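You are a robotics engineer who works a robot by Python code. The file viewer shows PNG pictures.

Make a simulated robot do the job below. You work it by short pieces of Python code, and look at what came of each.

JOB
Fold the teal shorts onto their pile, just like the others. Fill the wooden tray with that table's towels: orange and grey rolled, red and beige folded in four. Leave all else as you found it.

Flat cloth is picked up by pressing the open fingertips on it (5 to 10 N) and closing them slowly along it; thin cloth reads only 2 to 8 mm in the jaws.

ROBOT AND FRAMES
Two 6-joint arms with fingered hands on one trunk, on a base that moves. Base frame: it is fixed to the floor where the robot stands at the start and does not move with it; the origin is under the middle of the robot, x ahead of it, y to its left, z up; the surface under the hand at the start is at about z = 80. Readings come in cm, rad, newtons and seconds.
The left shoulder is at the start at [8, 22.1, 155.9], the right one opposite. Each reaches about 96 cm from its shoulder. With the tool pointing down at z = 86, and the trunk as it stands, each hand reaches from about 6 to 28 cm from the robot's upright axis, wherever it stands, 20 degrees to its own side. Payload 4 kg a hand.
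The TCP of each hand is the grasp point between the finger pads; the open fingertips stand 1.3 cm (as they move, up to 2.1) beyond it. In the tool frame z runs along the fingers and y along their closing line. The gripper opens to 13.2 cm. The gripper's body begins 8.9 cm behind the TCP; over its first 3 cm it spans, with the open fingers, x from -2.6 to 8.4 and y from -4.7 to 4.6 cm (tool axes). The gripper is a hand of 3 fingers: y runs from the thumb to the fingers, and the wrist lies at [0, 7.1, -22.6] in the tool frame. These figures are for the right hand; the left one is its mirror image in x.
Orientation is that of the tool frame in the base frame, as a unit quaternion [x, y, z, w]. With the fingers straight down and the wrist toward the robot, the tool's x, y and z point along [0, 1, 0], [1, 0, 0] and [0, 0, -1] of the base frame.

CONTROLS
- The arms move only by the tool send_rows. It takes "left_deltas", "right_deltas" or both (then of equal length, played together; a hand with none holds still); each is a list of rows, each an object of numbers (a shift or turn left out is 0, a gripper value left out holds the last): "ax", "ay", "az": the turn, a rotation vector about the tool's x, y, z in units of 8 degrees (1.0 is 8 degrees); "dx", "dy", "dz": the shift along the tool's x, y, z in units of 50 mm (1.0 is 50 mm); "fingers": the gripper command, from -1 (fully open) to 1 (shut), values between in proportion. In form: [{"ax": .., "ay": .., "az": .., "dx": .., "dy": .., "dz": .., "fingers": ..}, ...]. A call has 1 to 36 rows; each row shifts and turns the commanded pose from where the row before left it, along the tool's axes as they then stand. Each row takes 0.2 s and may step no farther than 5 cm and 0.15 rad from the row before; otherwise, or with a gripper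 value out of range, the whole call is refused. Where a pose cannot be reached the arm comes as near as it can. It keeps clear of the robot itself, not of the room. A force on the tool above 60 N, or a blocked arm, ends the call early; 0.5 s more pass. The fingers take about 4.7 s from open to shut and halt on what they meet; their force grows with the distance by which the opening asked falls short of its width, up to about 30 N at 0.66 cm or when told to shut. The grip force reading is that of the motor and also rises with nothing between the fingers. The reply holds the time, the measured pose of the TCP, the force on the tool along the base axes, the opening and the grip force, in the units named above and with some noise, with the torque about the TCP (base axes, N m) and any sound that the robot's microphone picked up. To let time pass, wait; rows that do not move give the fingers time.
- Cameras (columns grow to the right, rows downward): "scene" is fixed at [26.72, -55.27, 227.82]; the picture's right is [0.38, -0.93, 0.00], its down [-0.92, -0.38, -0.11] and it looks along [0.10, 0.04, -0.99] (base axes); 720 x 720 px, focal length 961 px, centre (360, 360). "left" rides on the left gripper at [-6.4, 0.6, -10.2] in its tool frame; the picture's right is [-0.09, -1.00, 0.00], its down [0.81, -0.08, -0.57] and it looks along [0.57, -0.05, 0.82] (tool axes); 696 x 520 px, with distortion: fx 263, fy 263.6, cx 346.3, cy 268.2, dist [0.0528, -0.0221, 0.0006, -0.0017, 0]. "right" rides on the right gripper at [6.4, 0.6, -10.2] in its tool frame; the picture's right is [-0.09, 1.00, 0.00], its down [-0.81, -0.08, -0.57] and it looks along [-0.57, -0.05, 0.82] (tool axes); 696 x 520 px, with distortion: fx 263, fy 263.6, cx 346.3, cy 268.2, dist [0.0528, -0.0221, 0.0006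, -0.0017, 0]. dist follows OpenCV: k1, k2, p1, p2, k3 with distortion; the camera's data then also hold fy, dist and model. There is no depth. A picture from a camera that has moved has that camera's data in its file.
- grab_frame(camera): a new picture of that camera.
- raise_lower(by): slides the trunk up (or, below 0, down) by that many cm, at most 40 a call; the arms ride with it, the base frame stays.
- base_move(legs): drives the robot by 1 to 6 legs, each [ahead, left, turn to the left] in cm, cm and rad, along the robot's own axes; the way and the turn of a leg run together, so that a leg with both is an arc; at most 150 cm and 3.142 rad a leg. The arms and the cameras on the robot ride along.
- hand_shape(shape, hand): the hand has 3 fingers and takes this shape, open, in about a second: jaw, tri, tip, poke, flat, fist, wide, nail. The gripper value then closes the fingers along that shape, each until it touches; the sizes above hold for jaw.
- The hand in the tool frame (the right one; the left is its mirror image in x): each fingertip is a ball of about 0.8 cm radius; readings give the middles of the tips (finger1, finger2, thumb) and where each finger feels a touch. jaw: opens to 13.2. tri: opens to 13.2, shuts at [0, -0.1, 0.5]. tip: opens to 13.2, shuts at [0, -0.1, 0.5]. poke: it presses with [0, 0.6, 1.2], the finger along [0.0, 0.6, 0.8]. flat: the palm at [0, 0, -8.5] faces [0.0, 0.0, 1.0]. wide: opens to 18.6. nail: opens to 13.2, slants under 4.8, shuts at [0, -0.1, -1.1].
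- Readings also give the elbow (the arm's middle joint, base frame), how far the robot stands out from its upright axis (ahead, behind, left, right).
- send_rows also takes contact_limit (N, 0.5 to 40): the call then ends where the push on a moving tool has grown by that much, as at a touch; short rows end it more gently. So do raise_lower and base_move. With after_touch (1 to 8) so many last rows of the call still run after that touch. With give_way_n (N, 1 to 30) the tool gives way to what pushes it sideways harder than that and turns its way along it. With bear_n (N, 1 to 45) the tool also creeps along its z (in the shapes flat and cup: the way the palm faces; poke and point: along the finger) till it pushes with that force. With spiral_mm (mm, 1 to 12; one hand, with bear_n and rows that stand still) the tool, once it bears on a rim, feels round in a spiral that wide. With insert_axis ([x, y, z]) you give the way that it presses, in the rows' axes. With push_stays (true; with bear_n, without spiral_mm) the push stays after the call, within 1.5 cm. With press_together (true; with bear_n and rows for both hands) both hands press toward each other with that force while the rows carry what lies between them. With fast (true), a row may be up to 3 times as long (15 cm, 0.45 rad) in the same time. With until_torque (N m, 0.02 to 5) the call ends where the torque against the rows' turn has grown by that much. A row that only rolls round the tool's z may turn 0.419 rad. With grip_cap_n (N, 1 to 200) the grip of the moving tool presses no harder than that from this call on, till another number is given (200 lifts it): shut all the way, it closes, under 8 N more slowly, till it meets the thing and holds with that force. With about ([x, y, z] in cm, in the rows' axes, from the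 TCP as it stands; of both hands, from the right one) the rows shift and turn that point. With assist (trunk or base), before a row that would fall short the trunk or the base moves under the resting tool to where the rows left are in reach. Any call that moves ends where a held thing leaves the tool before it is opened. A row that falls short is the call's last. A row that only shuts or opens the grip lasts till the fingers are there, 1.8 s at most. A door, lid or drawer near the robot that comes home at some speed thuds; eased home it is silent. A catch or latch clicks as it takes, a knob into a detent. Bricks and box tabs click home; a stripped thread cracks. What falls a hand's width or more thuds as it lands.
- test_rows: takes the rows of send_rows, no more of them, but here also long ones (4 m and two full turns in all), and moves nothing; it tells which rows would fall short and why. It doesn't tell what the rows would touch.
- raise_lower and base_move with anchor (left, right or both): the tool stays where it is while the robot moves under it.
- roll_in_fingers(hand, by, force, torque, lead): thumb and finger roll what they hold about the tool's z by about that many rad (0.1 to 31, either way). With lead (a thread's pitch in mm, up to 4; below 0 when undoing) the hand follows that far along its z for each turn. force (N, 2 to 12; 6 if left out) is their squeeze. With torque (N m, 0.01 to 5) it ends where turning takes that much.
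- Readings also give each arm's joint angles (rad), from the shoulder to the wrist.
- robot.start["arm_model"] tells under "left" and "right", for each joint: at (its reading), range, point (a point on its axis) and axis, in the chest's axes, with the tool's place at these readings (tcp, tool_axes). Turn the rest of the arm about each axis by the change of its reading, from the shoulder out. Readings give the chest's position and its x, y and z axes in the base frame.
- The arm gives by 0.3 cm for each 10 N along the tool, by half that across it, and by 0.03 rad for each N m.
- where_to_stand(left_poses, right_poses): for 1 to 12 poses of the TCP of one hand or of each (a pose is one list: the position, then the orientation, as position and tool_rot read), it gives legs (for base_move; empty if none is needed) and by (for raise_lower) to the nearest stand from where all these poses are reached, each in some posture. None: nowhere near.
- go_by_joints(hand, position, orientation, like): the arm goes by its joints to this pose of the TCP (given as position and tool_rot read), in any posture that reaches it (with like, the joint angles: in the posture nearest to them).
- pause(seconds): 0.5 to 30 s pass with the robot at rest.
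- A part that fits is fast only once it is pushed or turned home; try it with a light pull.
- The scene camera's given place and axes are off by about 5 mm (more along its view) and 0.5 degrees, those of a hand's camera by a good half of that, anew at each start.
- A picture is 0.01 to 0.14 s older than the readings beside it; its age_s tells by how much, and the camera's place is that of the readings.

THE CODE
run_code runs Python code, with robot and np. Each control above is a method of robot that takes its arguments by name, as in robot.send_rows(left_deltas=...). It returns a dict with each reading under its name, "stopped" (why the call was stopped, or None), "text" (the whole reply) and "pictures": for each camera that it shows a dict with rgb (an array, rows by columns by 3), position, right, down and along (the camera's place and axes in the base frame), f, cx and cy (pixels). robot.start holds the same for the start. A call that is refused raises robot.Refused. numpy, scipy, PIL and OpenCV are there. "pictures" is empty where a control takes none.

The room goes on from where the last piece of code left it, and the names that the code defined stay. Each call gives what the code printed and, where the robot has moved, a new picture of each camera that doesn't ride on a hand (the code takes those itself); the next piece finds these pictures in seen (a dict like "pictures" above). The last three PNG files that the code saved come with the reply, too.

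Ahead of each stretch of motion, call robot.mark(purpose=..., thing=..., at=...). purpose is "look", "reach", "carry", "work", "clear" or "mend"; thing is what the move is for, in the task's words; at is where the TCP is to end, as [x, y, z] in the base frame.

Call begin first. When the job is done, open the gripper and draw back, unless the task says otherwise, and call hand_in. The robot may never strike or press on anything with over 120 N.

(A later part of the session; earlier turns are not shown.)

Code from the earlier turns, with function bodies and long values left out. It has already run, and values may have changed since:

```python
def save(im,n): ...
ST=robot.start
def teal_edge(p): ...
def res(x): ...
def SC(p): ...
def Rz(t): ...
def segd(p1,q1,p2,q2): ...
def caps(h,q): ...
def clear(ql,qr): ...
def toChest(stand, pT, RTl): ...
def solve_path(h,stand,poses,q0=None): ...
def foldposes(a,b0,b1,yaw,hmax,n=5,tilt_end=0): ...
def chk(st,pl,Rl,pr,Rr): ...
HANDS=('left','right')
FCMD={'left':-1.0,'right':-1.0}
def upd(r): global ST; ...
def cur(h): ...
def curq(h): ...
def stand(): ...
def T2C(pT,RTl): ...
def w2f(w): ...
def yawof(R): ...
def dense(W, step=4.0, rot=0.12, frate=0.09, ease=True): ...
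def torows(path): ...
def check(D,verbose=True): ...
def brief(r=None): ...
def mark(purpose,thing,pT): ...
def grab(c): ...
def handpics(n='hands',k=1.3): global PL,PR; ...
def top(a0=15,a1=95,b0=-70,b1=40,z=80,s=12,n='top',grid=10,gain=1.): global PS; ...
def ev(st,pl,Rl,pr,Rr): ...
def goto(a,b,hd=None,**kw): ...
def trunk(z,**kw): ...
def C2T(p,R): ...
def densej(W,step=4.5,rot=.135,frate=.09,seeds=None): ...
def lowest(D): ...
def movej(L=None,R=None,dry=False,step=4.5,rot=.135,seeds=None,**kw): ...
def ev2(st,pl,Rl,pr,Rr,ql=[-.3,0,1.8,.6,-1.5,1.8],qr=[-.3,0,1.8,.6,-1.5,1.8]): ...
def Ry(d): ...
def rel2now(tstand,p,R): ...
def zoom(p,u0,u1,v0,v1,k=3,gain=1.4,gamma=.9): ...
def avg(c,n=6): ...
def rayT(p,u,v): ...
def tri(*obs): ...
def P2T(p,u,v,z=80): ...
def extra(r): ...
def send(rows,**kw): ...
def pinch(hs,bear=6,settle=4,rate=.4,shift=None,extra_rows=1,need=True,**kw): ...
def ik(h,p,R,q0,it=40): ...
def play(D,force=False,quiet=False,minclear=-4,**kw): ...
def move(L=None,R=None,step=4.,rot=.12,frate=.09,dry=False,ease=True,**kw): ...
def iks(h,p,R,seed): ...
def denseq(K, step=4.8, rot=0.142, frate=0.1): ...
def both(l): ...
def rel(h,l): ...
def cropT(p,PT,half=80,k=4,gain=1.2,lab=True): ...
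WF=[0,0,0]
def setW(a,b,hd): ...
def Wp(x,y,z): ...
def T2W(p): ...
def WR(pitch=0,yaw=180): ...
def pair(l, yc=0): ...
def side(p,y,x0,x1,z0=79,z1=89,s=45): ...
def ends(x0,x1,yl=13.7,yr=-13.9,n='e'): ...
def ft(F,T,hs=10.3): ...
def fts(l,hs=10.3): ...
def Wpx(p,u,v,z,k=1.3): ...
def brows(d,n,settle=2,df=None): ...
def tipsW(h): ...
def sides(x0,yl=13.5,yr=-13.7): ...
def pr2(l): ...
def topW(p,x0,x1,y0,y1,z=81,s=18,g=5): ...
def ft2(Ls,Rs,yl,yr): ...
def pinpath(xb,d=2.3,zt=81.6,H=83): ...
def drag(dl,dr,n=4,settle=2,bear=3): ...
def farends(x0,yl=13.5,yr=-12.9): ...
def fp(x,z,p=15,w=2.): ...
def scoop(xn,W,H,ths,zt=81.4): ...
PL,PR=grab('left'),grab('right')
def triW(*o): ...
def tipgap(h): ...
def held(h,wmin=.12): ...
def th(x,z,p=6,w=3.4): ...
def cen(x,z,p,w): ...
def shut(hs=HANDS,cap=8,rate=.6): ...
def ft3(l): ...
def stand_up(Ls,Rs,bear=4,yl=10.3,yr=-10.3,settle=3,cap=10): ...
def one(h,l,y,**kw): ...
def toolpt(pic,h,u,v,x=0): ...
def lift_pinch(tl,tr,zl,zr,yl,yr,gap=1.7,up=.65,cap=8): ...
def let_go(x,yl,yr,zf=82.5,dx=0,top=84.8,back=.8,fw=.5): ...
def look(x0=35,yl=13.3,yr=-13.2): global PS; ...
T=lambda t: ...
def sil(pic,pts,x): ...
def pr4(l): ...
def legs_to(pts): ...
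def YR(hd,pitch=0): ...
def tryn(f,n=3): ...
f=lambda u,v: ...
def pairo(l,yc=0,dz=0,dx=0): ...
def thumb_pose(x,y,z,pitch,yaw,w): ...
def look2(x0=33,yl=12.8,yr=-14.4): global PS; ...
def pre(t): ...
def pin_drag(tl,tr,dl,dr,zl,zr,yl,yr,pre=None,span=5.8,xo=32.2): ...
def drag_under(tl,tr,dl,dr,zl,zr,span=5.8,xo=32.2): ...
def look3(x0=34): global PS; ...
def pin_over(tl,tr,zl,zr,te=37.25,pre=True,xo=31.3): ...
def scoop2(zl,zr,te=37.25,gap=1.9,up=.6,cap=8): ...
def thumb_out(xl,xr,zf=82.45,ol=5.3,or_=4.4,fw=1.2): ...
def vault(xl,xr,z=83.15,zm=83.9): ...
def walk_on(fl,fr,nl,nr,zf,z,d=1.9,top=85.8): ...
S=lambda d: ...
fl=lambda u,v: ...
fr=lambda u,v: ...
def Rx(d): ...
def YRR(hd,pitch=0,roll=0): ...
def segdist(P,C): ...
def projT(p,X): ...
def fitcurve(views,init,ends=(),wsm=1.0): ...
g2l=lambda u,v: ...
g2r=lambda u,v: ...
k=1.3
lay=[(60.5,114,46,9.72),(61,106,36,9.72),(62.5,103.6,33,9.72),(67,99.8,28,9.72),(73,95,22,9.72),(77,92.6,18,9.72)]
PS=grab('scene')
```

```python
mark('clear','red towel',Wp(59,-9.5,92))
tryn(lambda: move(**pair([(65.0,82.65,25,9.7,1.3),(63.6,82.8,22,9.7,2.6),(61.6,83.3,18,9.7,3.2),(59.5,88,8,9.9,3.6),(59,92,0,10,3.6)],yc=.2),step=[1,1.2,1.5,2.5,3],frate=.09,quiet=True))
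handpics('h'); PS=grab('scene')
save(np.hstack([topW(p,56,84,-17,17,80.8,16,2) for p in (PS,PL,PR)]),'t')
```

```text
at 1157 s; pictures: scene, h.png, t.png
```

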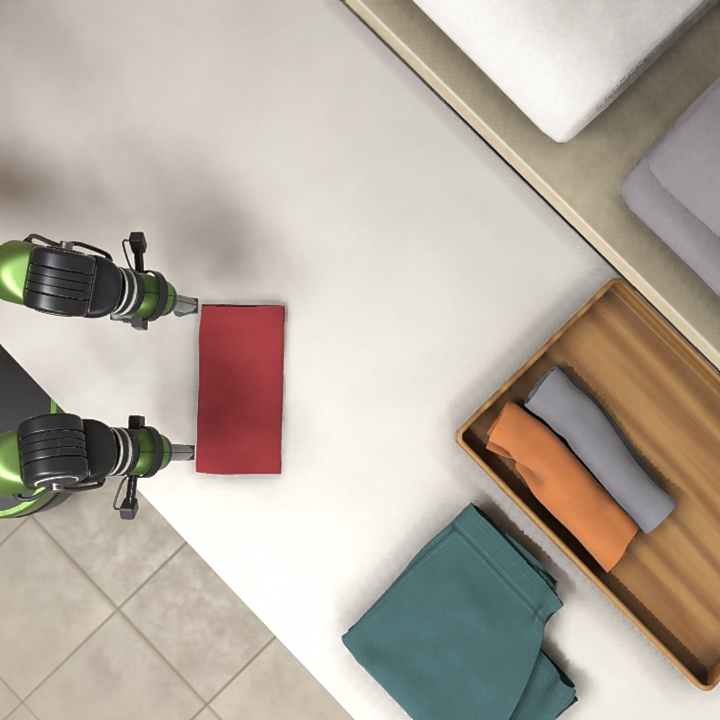

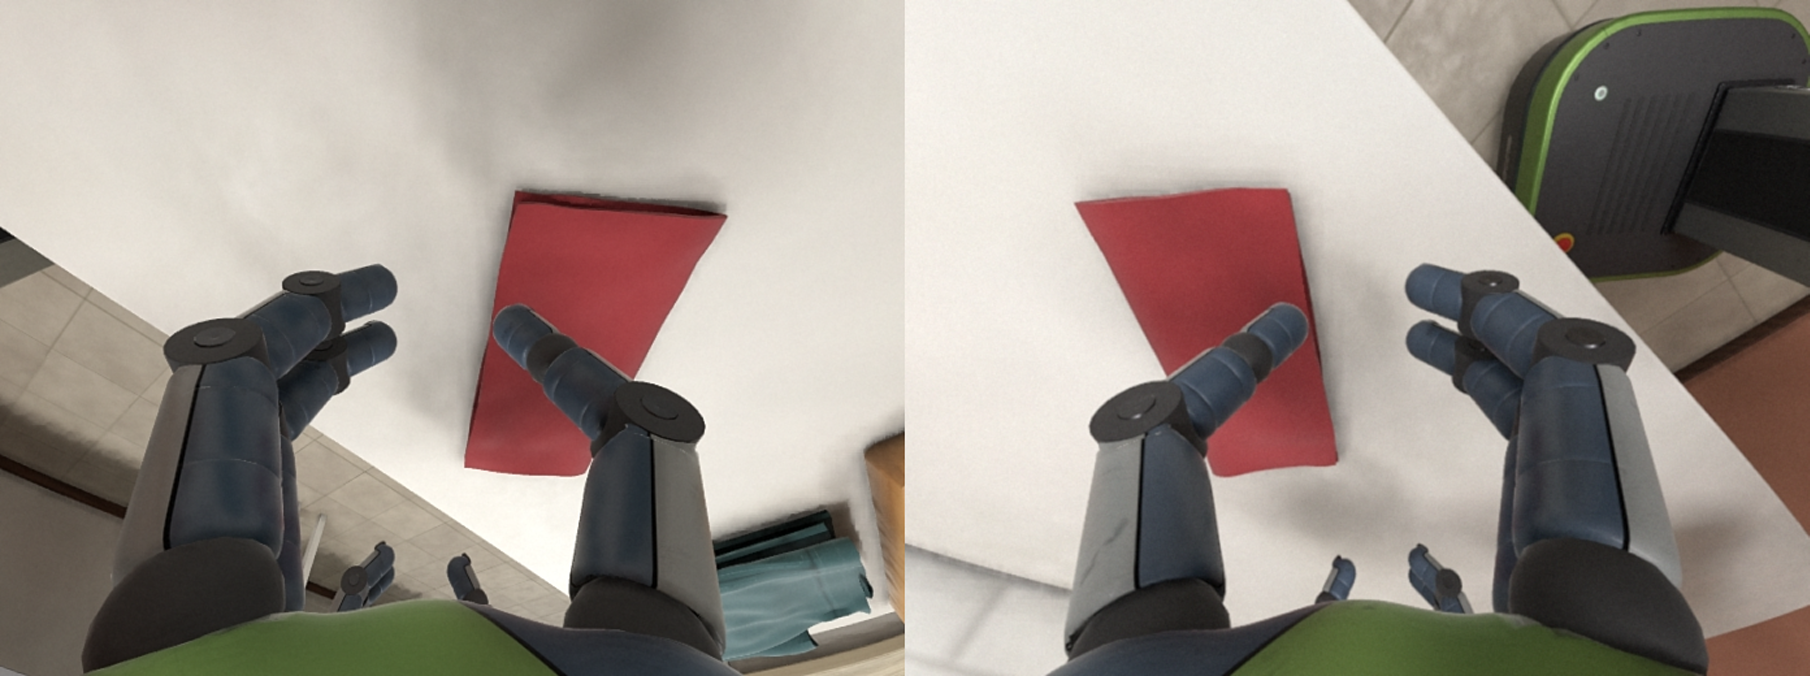

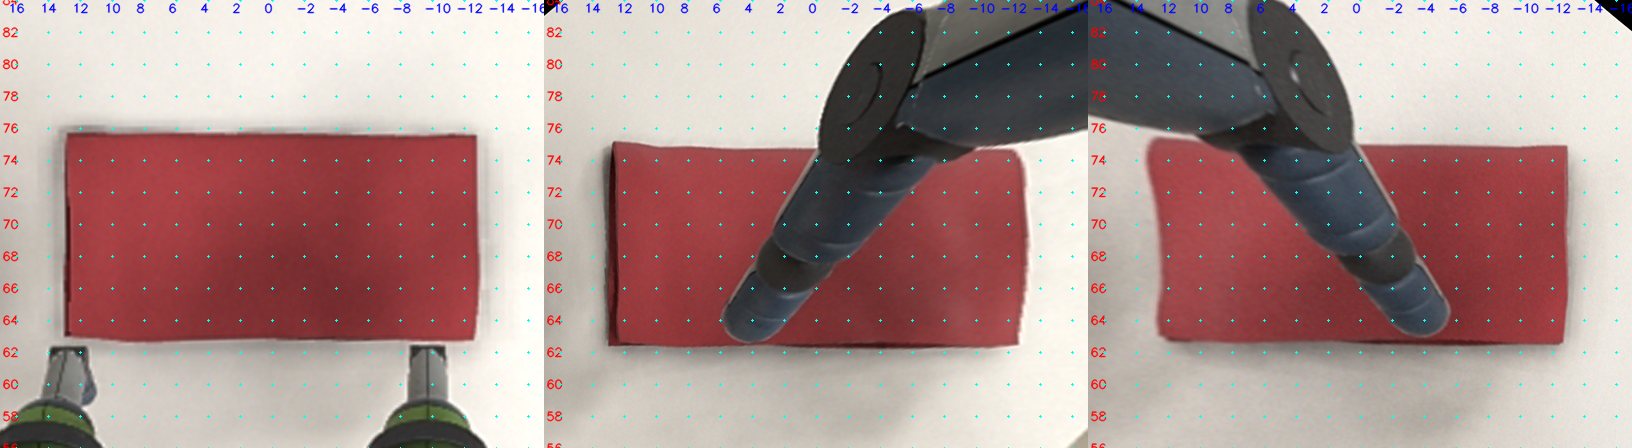

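```python
CR=[Wp(x,y,81) for x,y in ((62.7,12.75),(75.3,12.75),(75.2,-12.75),(62.7,-12.6))]; print(np.round(CR,1))
for h in HANDS:
  for st in ((12.5,-66,0,140),(12.5,-66,0,134)):
    for a,z,p in ((76,105,35),(89,93,20),(89,93,30),(79,83.7,25),(66,83.7,10),(76,93,20)):
        o=[]
        for hd in (0,-8):
            r=solve_path(h,st,[(np.array([a,-88.5,z]),YR(hd,p))],q0=curq(h)); o.append('%.2f q2 %.2f'%(r[1],r[0][0][2]) if r else '-')
        print(h,st[3],a,z,p,o)
```

```text
[[ 44.6  -6.3  81. ]
 [ 53.5 -15.2  81. ]
 [ 35.4 -33.1  81. ]
 [ 26.7 -24.2  81. ]]
left 140 76 105 35 ['0.84 q2 1.32', '0.69 q2 1.41']
left 140 89 93 20 ['-', '-']
left 140 89 93 30 ['-', '-']
left 140 79 83.7 25 ['-', '0.43 q2 0.46']
left 140 66 83.7 10 ['0.95 q2 1.00', '0.83 q2 1.07']
left 140 76 93 20 ['0.92 q2 0.98', '0.75 q2 1.07']
left 134 76 105 35 ['0.70 q2 1.41', '0.56 q2 1.50']
left 134 89 93 20 ['-', '-']
left 134 89 93 30 ['-', '0.55 q2 0.58']
left 134 79 83.7 25 ['0.69 q2 0.72', '0.81 q2 0.85']
left 134 66 83.7 10 ['0.82 q2 1.20', '0.71 q2 1.25']
left 134 76 93 20 ['0.78 q2 1.14', '0.62 q2 1.21']
right 140 76 105 35 ['-', '0.08 q2 2.10']
right 140 89 93 20 ['-', '0.11 q2 1.32']
right 140 89 93 30 ['-', '0.20 q2 1.39']
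right 140 79 83.7 25 ['-', '0.25 q2 1.49']
right 140 66 83.7 10 ['-', '0.09 q2 1.84']
right 140 76 93 20 ['-', '0.08 q2 1.82']
right 134 76 105 35 ['-', '0.02 q2 2.18']
right 134 89 93 20 ['-', '0.06 q2 1.45']
right 134 89 93 30 ['-', '0.12 q2 1.52']
right 134 79 83.7 25 ['-', '0.15 q2 1.66']
right 134 66 83.7 10 ['-', '0.05 q2 1.99']
right 134 76 93 20 ['-', '0.04 q2 1.94']
at 1157 s; pictures: none, as the robot has not moved
```

```python
p0=Wp(69,-6.2,83.0); print(p0)
mark('reach','red towel',p0)
move(R=[(Wp(66,-7.5,88),WR(0),5),(p0,WR(0),5)],step=[3,2],quiet=True)
print(tipsW('right'))
mark('work','red towel',[22.7,-24,82.5])
r=send({'right':[dict(fingers=FCMD['right'])]*4},bear_n=5); brief(r); print(tipsW('right'))
z0=cur('right')[0][2]
D=move(R=[([22.7,-24,z0],YR(-90))],step=1.3,dry=True)
```

```text
[ 35.65941409 -24.12500554  83.        ]
[[65.8 -7.3 82.5]
 [65.8 -5.  82.4]
 [72.4 -6.2 82.6]]
L [40.2 -5.4 92. ] yaw 135 z [ 0. -0. -1.] w 3.43 g 0.0 F [-0.2 -0.6 -0.8] tipz [91.5 91.5 91.6]
R [ 35.7 -24.2  82.6] yaw 135 z [ 0.  0. -1.] w 4.8 g 0.1 F [-0.6 -0.1  1.6] tipz [82.1 82.  82.3]
t 1160.7 stand [ -8.6  29.1 -45.1 140. ] stopped: None
[[65.8 -7.4 82.1]
 [65.8 -5.  82. ]
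 [72.4 -6.2 82.3]]
12 rows {'right': 'err 0.01@1 marg 0.26 jump 0.08 zlink 105 q [-0.25, 0.28, 1.41, -0.6, -1.33, -2.07]'} clear 5.2@0
every row is in reach
at 1161 s; pictures: scene
```

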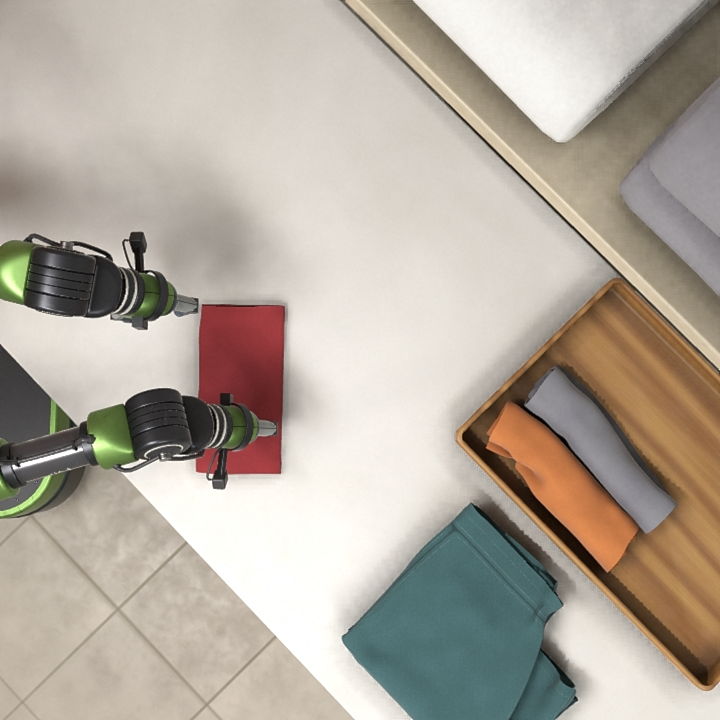

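```python
D=dense({'right':[([22.7,-24,z0],YR(-90))]},1.3,.12,.09,True)
rows=[dict(fingers=FCMD['right'])]*3+torows(D['right'])
r=send({'right':rows},bear_n=5); brief(r); print(tipsW('right'))
handpics('h'); PS=grab('scene'); top(8,50,-45,0,81,16,'t',5,1.1)
```

```text
L [40.2 -5.4 92. ] yaw 135 z [ 0. -0. -1.] w 3.43 g 0.1 F [-0.1 -0.7 -0.6] tipz [91.5 91.5 91.6]
R [ 22.7 -24.   82.1] yaw 90 z [ 0. -0. -1.] w 4.99 g 0.0 F [1.  0.9 5. ] tipz [81.6 81.5 81.7]
t 1164.4 stand [ -8.6  29.1 -45.1 140. ] stopped: None
[[ 56.7 -13.8  81.6]
 [ 58.4 -12.1  81.5]
 [ 62.3 -17.6  81.7]]
at 1164 s; pictures: scene, h.png, t.png
```

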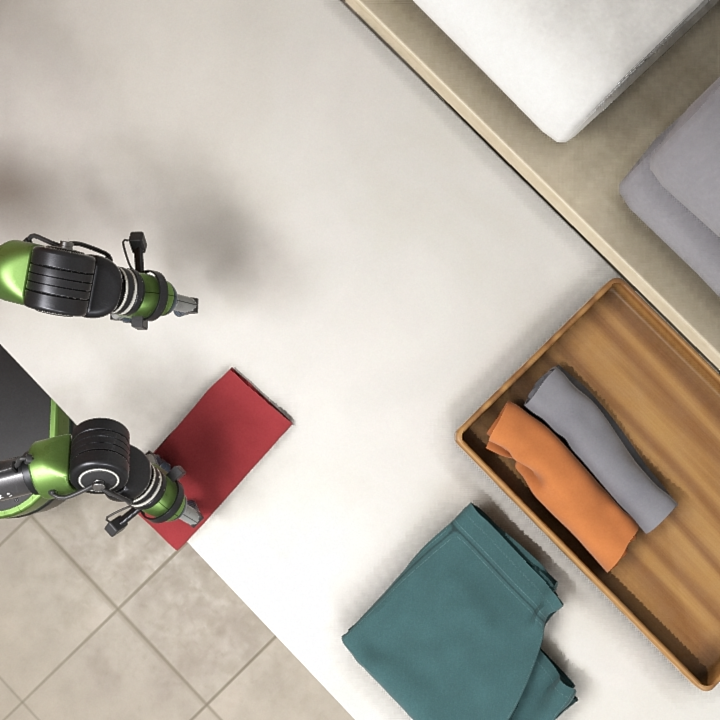

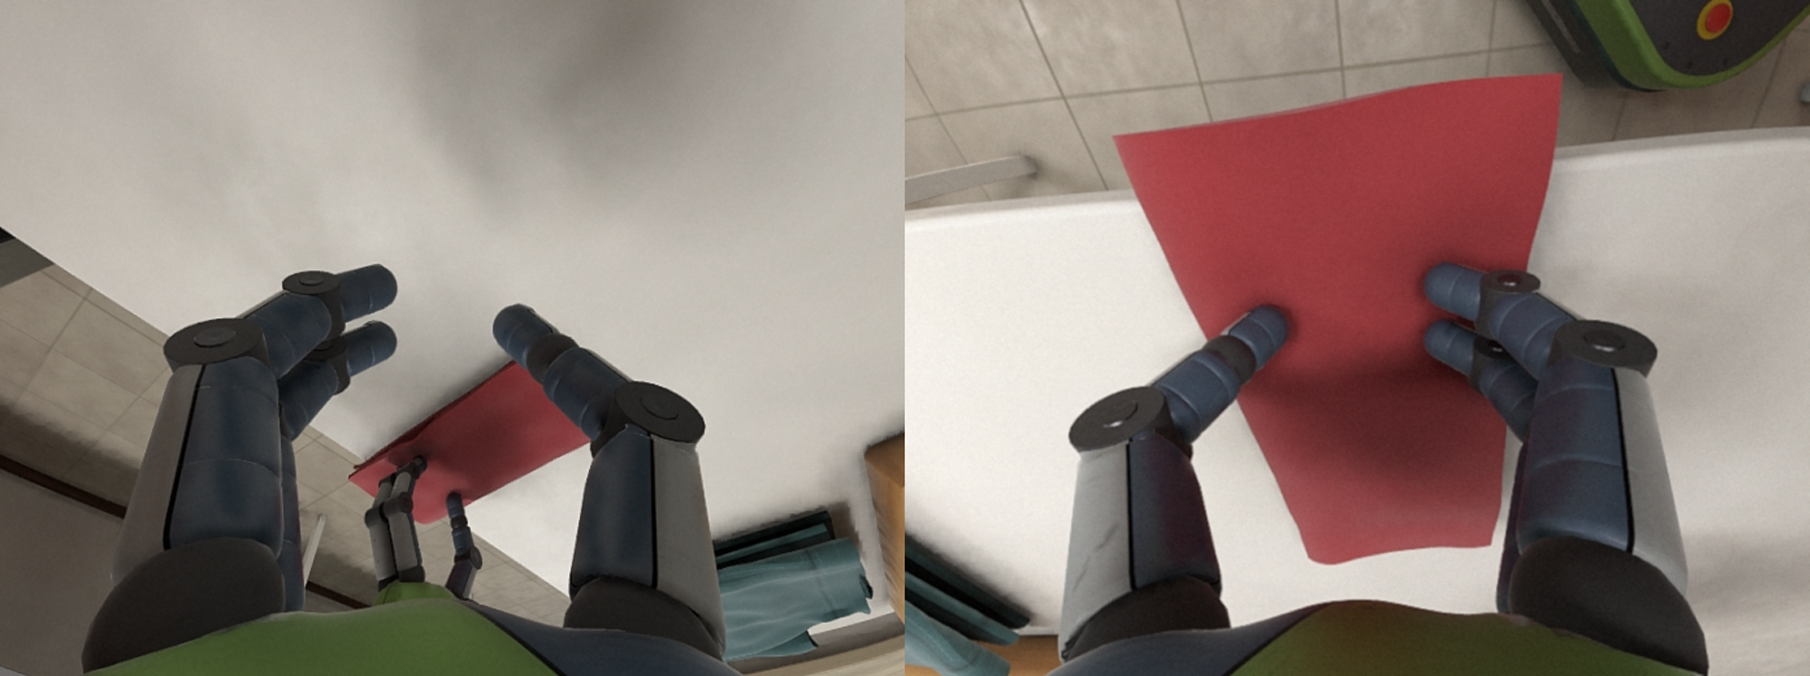

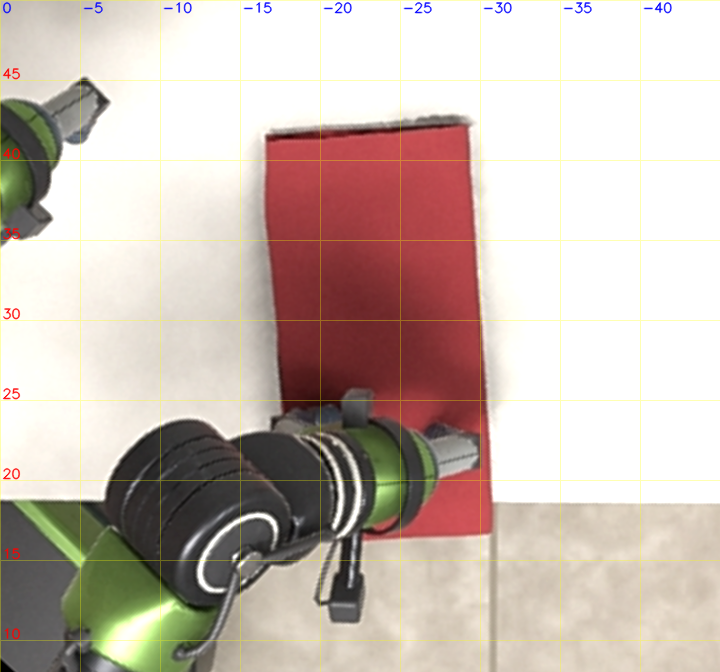

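```python
mark('reach','red towel',[17,-24.3,84])
move(R=[([22.7,-24,85.5],YR(-88),5),(Wp(48,-11.5,89),YR(-62,10),5),(Wp(35,-9.8,88),YR(-46,25),5)],step=[2,4,4],quiet=True)
legs_to([(-17.6,-14.5,0)])
s=stand(); setW(-17.6,-14.5,0); print(T2W(cur('right')[0]))
handpics('h'); PS=grab('scene'); save(np.hstack([topW(p,30,62,-20,0,80.7,20,2) for p in (PS,PL,PR)]),'t')
```

```text
L [41.1 -4.4 92. ] yaw 180 z [ 0. -0. -1.] w 3.43 g 0.1 F [ 0.7 -0.6 -0.6] tipz [91.5 91.5 91.6]
R [ 17.  -24.3  87.8] yaw 179 z [ 0.42 -0.01 -0.91] w 5.07 g 0.0 F [-1.  -0.3  2.4] tipz [86.  85.9 89. ]
t 1171.1 stand [-18.  -14.7  -0.4 140. ] stopped: None
[34.59189384 -9.76844749 87.83      ]
at 1171 s; pictures: scene, h.png, t.png
```

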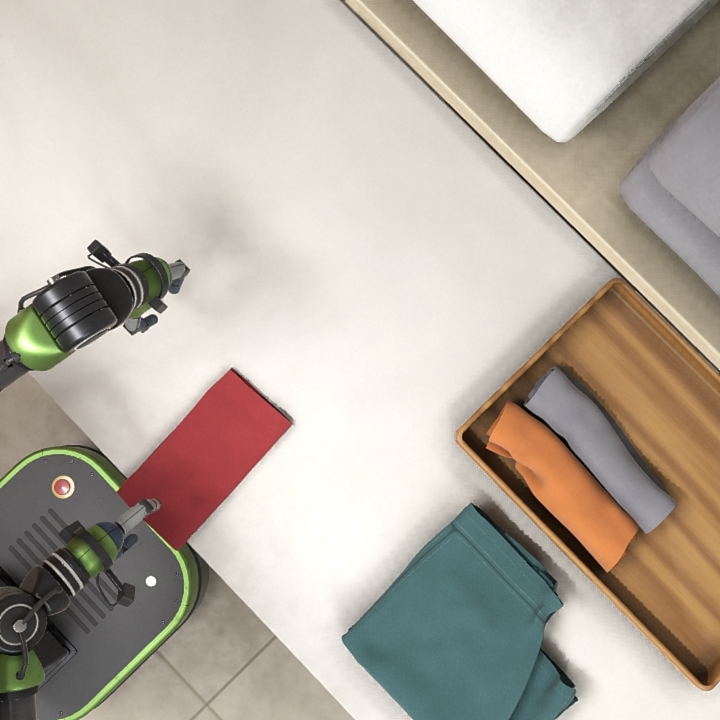

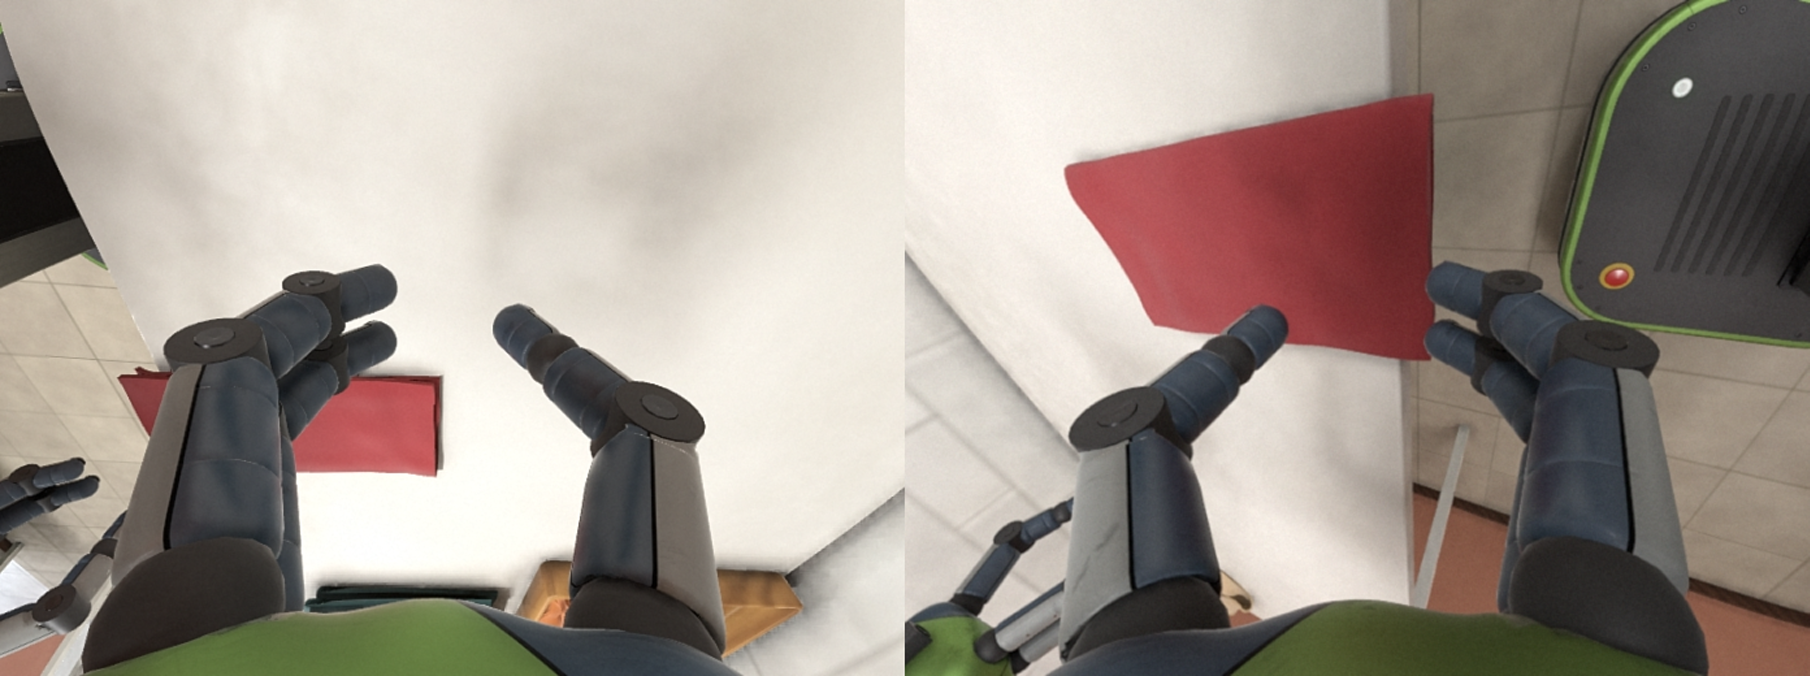

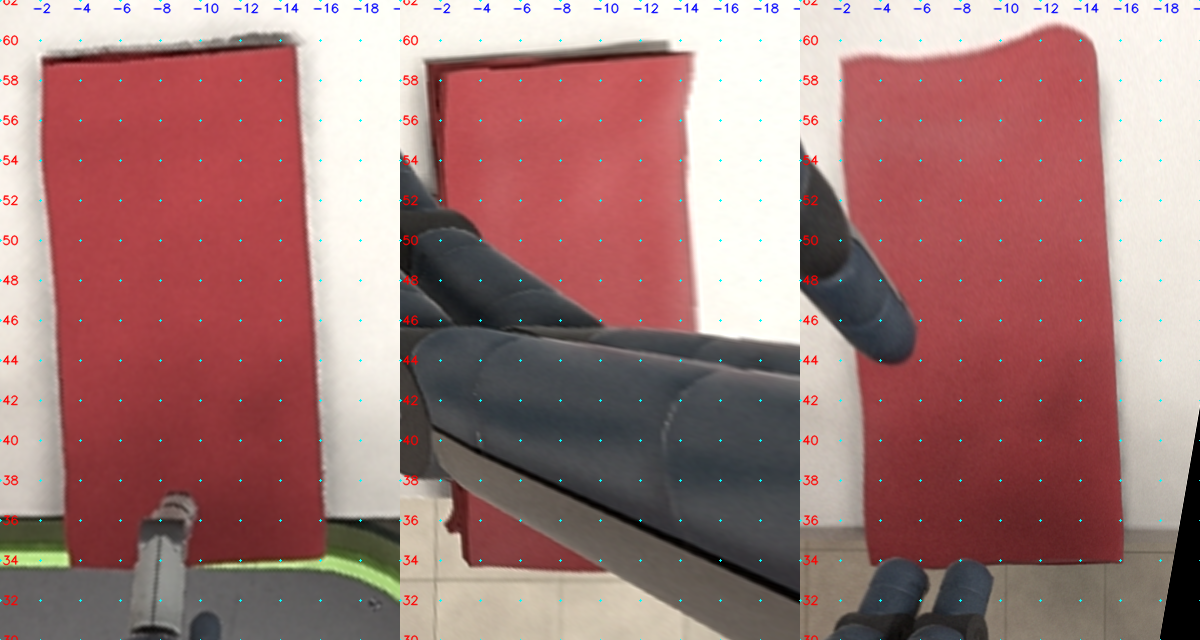

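```python
mark('reach','red towel',Wp(36.2,-9.7,82.2))
tryn(lambda: one('right',[((31.2,81.5),(37.0,85.5)),((31.8,78.9),(37.2,83.0)),((33.6,78.2),(37.25,81.7))],-9.7,step=[2,1.6,1.2],quiet=True))
print(tipsW('right'),ST['right_wrist_force'])
t,z=37.25,81.65
tryn(lambda: one('right',[((34.5,78.7),(t,z)),((35.0,79.7),(t,z)),((35.1,80.7),(t,z)),((35.2,81.5),(t,z)),((35.5,81.9),(t,z))],-9.7,step=1.2,quiet=True,frate=.07,grip_cap_n=10))
tryn(lambda: shut(['right'],cap=10))
handpics('h'); save(zoom(PR,200,460,60,400,3,1.5),'z')
```

```text
[[ 33.9 -11.1  78.3]
 [ 33.8  -8.6  78.3]
 [ 37.2  -9.9  81.7]] [-1.8, 1.2, 4.3]
L [41.2 -4.5 92. ] yaw 180 z [ 0. -0. -1.] w 3.43 g 0.0 F [ 0.6 -0.3 -0.4] tipz [91.5 91.5 91.6]
R [ 18.8 -24.2  82.2] yaw 180 z [-0.14 -0.   -0.99] w 0.86 g 10.2 F [ 0.1 -1.2  1.3] tipz [81.9 82.  82. ]
t 1177.4 stand [-18.  -14.8  -0.4 140. ] stopped: None
[1.65]
at 1177 s; pictures: scene, h.png, z.png
```

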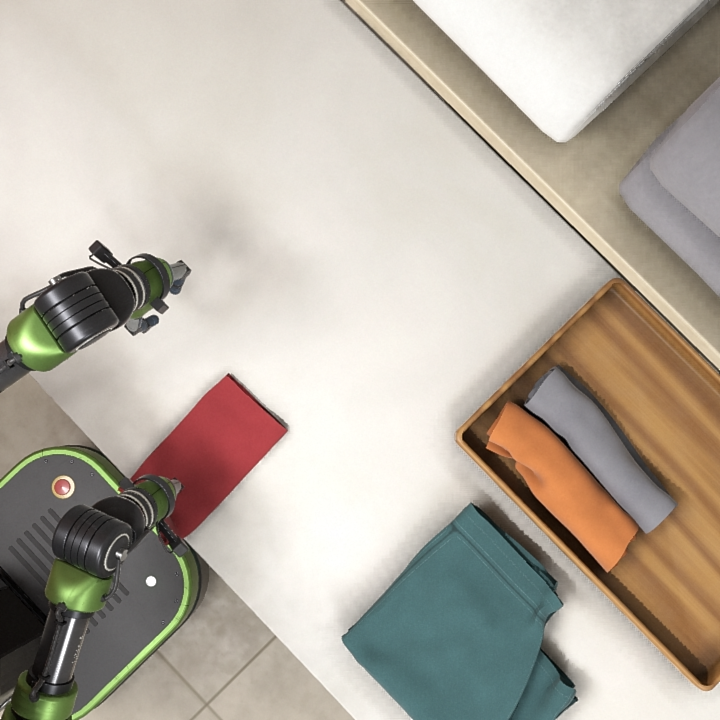

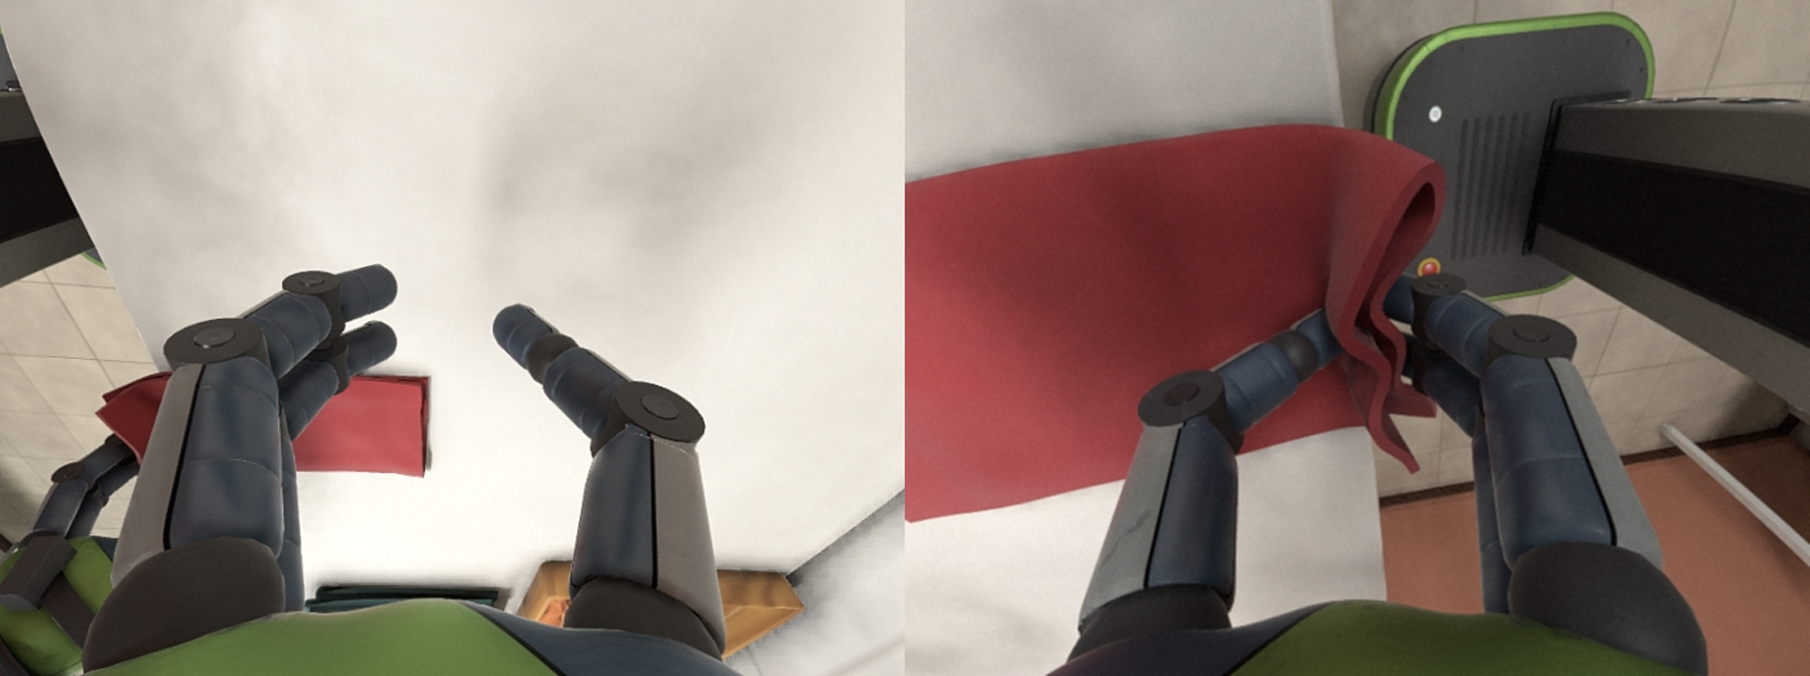

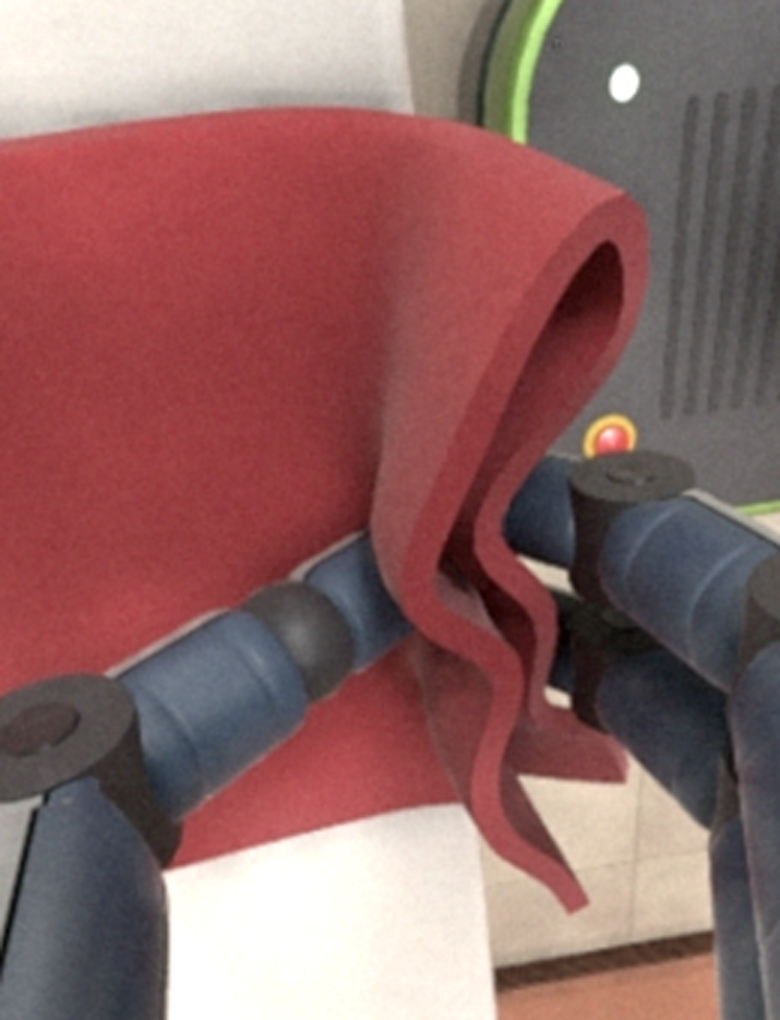

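```python
mark('carry','red towel',[76.5,-85.5,107])
move(R=[(Wp(39,-9.7,86),WR(0)),(Wp(45,-9.6,94),WR(10)),(Wp(53,-9.5,105),WR(22)),(Wp(57,-9.5,115),WR(32))],step=[2,3,3.5,3.5])
print(tipgap('right')); handpics('h0')
if tipgap('right')>1.2:
    goto(12.7,-66.5,0)
    s=stand(); setW(s[0],s[1],0.); print(WF,T2W(cur('right')[0]))
    handpics('h')
```

```text
15 rows {'right': 'err 0.01@1 marg 0.08 jump 0.06 zlink 102 q [-0.38, 0.21, 2.33, -0.37, -1.33, -2.93]'} clear 7.9@11
L [41.2 -4.5 92. ] yaw 180 z [ 0. -0. -1.] w 3.43 g 0.2 F [ 0.5 -0.3 -0.2] tipz [91.5 91.5 91.6]
R [ 39.5 -24.  114.9] yaw -180 z [ 0.53  0.   -0.85] w 0.59 g 10.5 F [-1.6  0.3  2.1] tipz [114.2 114.1 115.2]
t 1181.0 stand [-18.  -14.8  -0.4 140. ] stopped: None
1.7200000000000002
L [ 72. -56.  92.] yaw -179 z [ 0. -0. -1.] w 3.43 g 0.1 F [ 0.5 -0.6 -0.4] tipz [91.5 91.5 91.6]
R [ 70.6 -75.5 114.8] yaw -179 z [ 0.53  0.01 -0.85] w 0.59 g 9.9 F [-1.5  0.2  2.3] tipz [114.1 114.  115.1]
t 1185.6 stand [ 13.1 -66.9   0.5 140. ] stopped: None
[np.float64(13.081575117034067), np.float64(-66.93813705547379), 0.0] [ 57.56264299  -8.59221345 114.8       ]
at 1186 s; pictures: scene, h0.png, h.png
```

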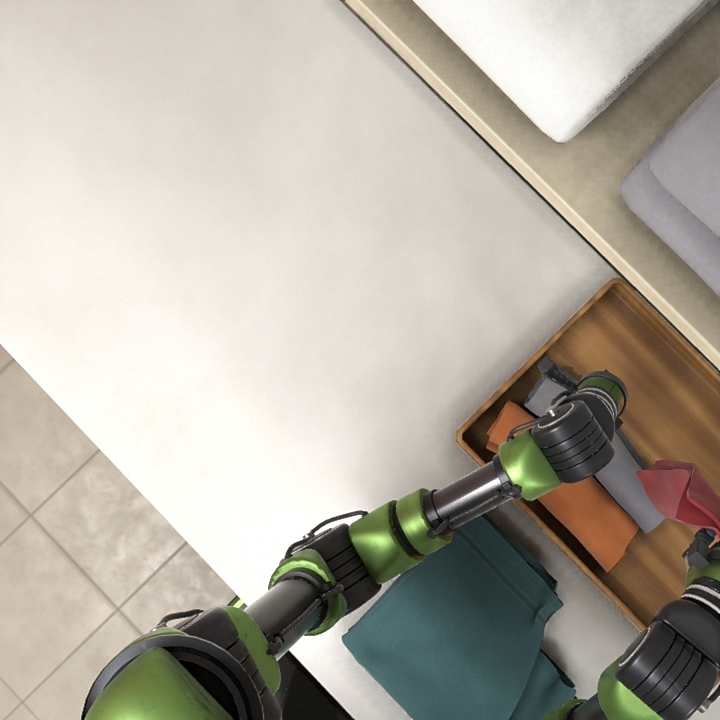

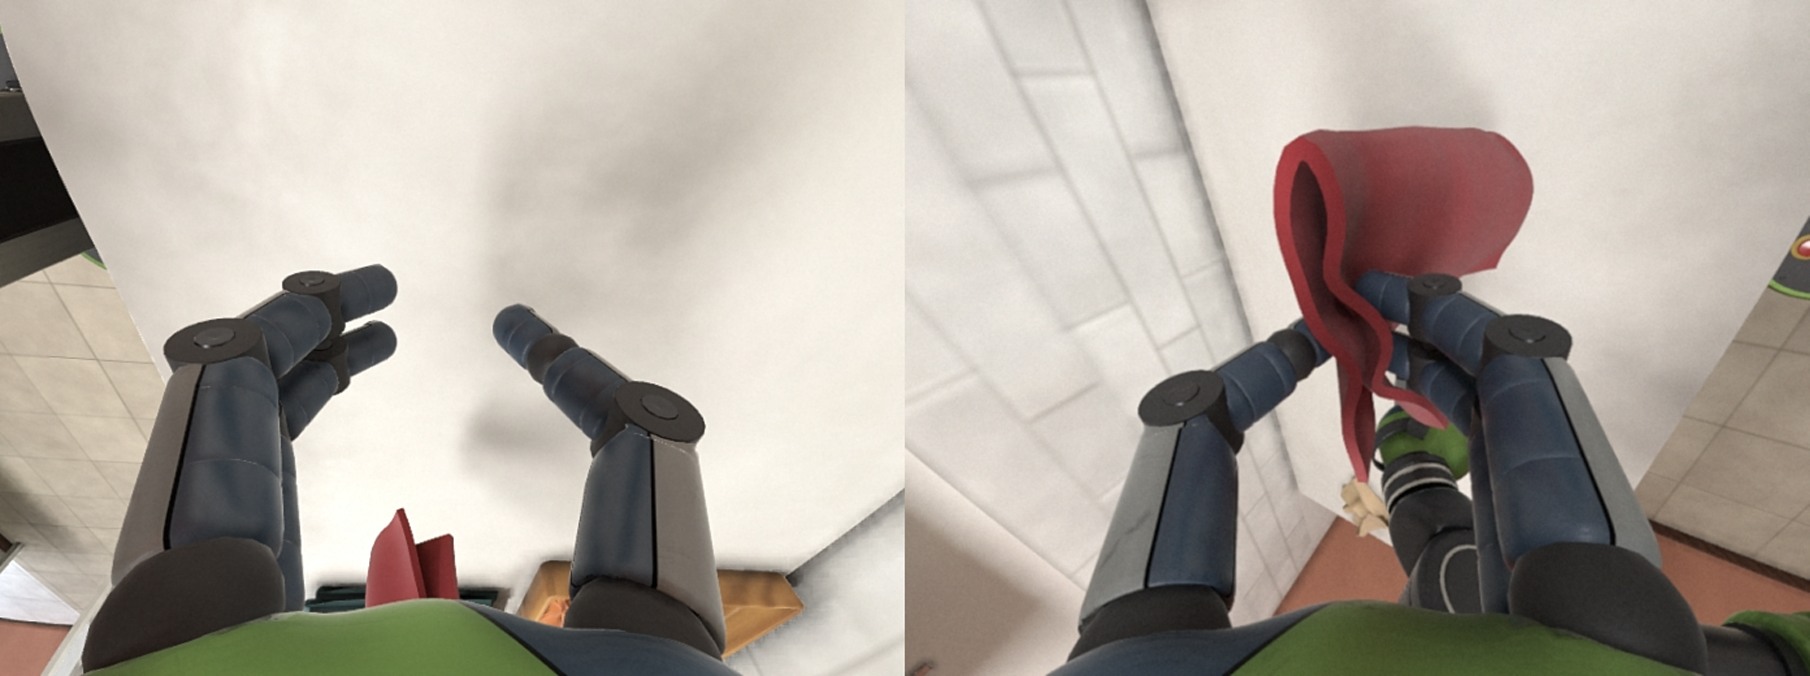

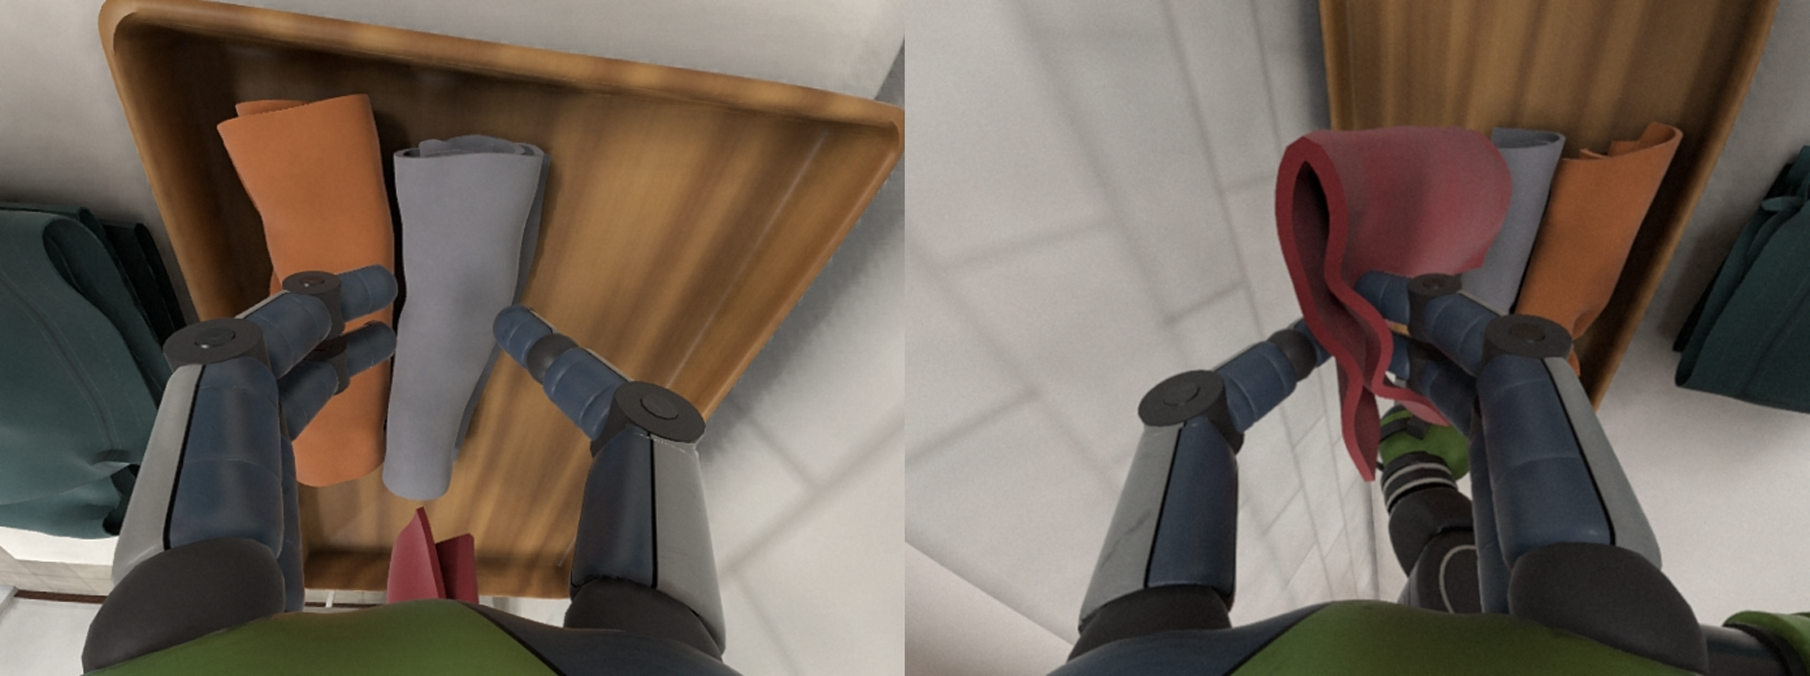

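```python
PS=grab('scene'); save(np.hstack([zoom(PS,620,720,440,550,7,1.3),zoom(PL,280,380,370,480,7,1.6)]),'z')
print(triW((PL,420/k,510/k),(PR,(1482-905)/k,268/k)))
print(triW((PL,420/k,510/k),(PS,638,473)),triW((PL,472/k,535/k),(PS,655,462)))
```

```text
(array([58.6, -1.4, 91.4]), [0.12, 0.12])
(array([58.8, -2.1, 91.1]), [0.32, 0.32]) (array([61.6, -2.5, 92.1]), [0.09, 0.09])
at 1188 s; pictures: z.png
```

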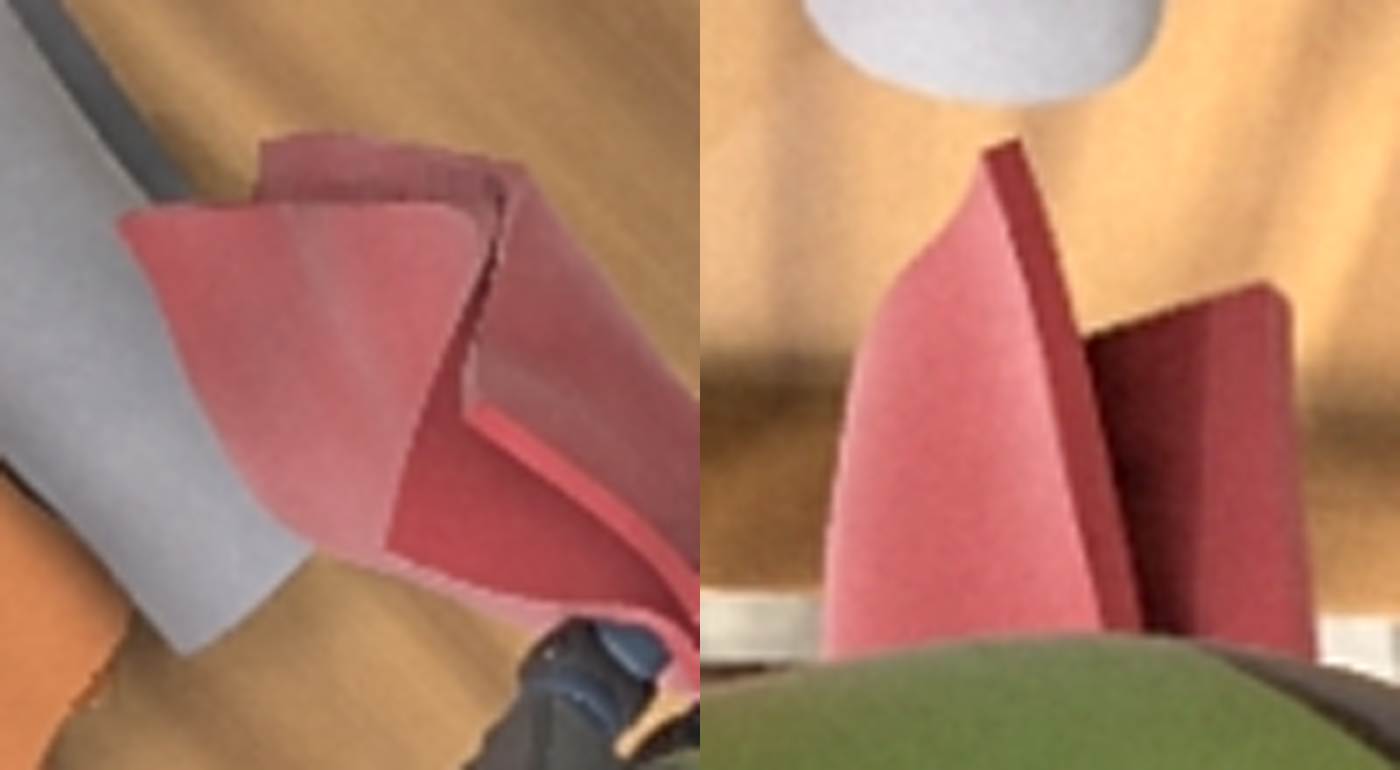

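```python
def RP(l,b,hd): return [(np.array([t[0],b,t[1]]),YR(hd,t[2]))+((t[3],) if len(t)>3 else ()) for t in l]
lay=[(63.5,109,24),(64,105,22),(68.5,103.8,20),(75.5,100.8,17),(82,95,14),(87,88,12)]
for hd in (-4,-6,-8):
    print(hd); D=move(R=RP(lay,-87,hd),dry=True,step=2.5)
```

```text
-4
22 rows {'right': 'err 0.84@6 marg 0.00 jump 0.11 zlink 102 q [-0.04, 0.46, 1.24, -0.13, -0.8, -2.98]'} clear 9.8@0
right hand would fall short: row 5 (row 5: joint 3, 6 at its end (1 is at the shoulder); short by 1.2 cm and 0.017 rad; another posture of the arm reaches the last pose; with assist the robot looks for a place from which the rows are in reach)
-6
22 rows {'right': 'err 0.29@5 marg 0.00 jump 0.11 zlink 102 q [-0.05, 0.46, 1.24, -0.17, -0.8, -2.92]'} clear 9.8@0
every row is in reach
-8
22 rows {'right': 'err 0.00@0 marg 0.01 jump 0.11 zlink 102 q [-0.05, 0.46, 1.24, -0.22, -0.81, -2.86]'} clear 9.8@0
every row is in reach
at 1188 s; pictures: scene
```

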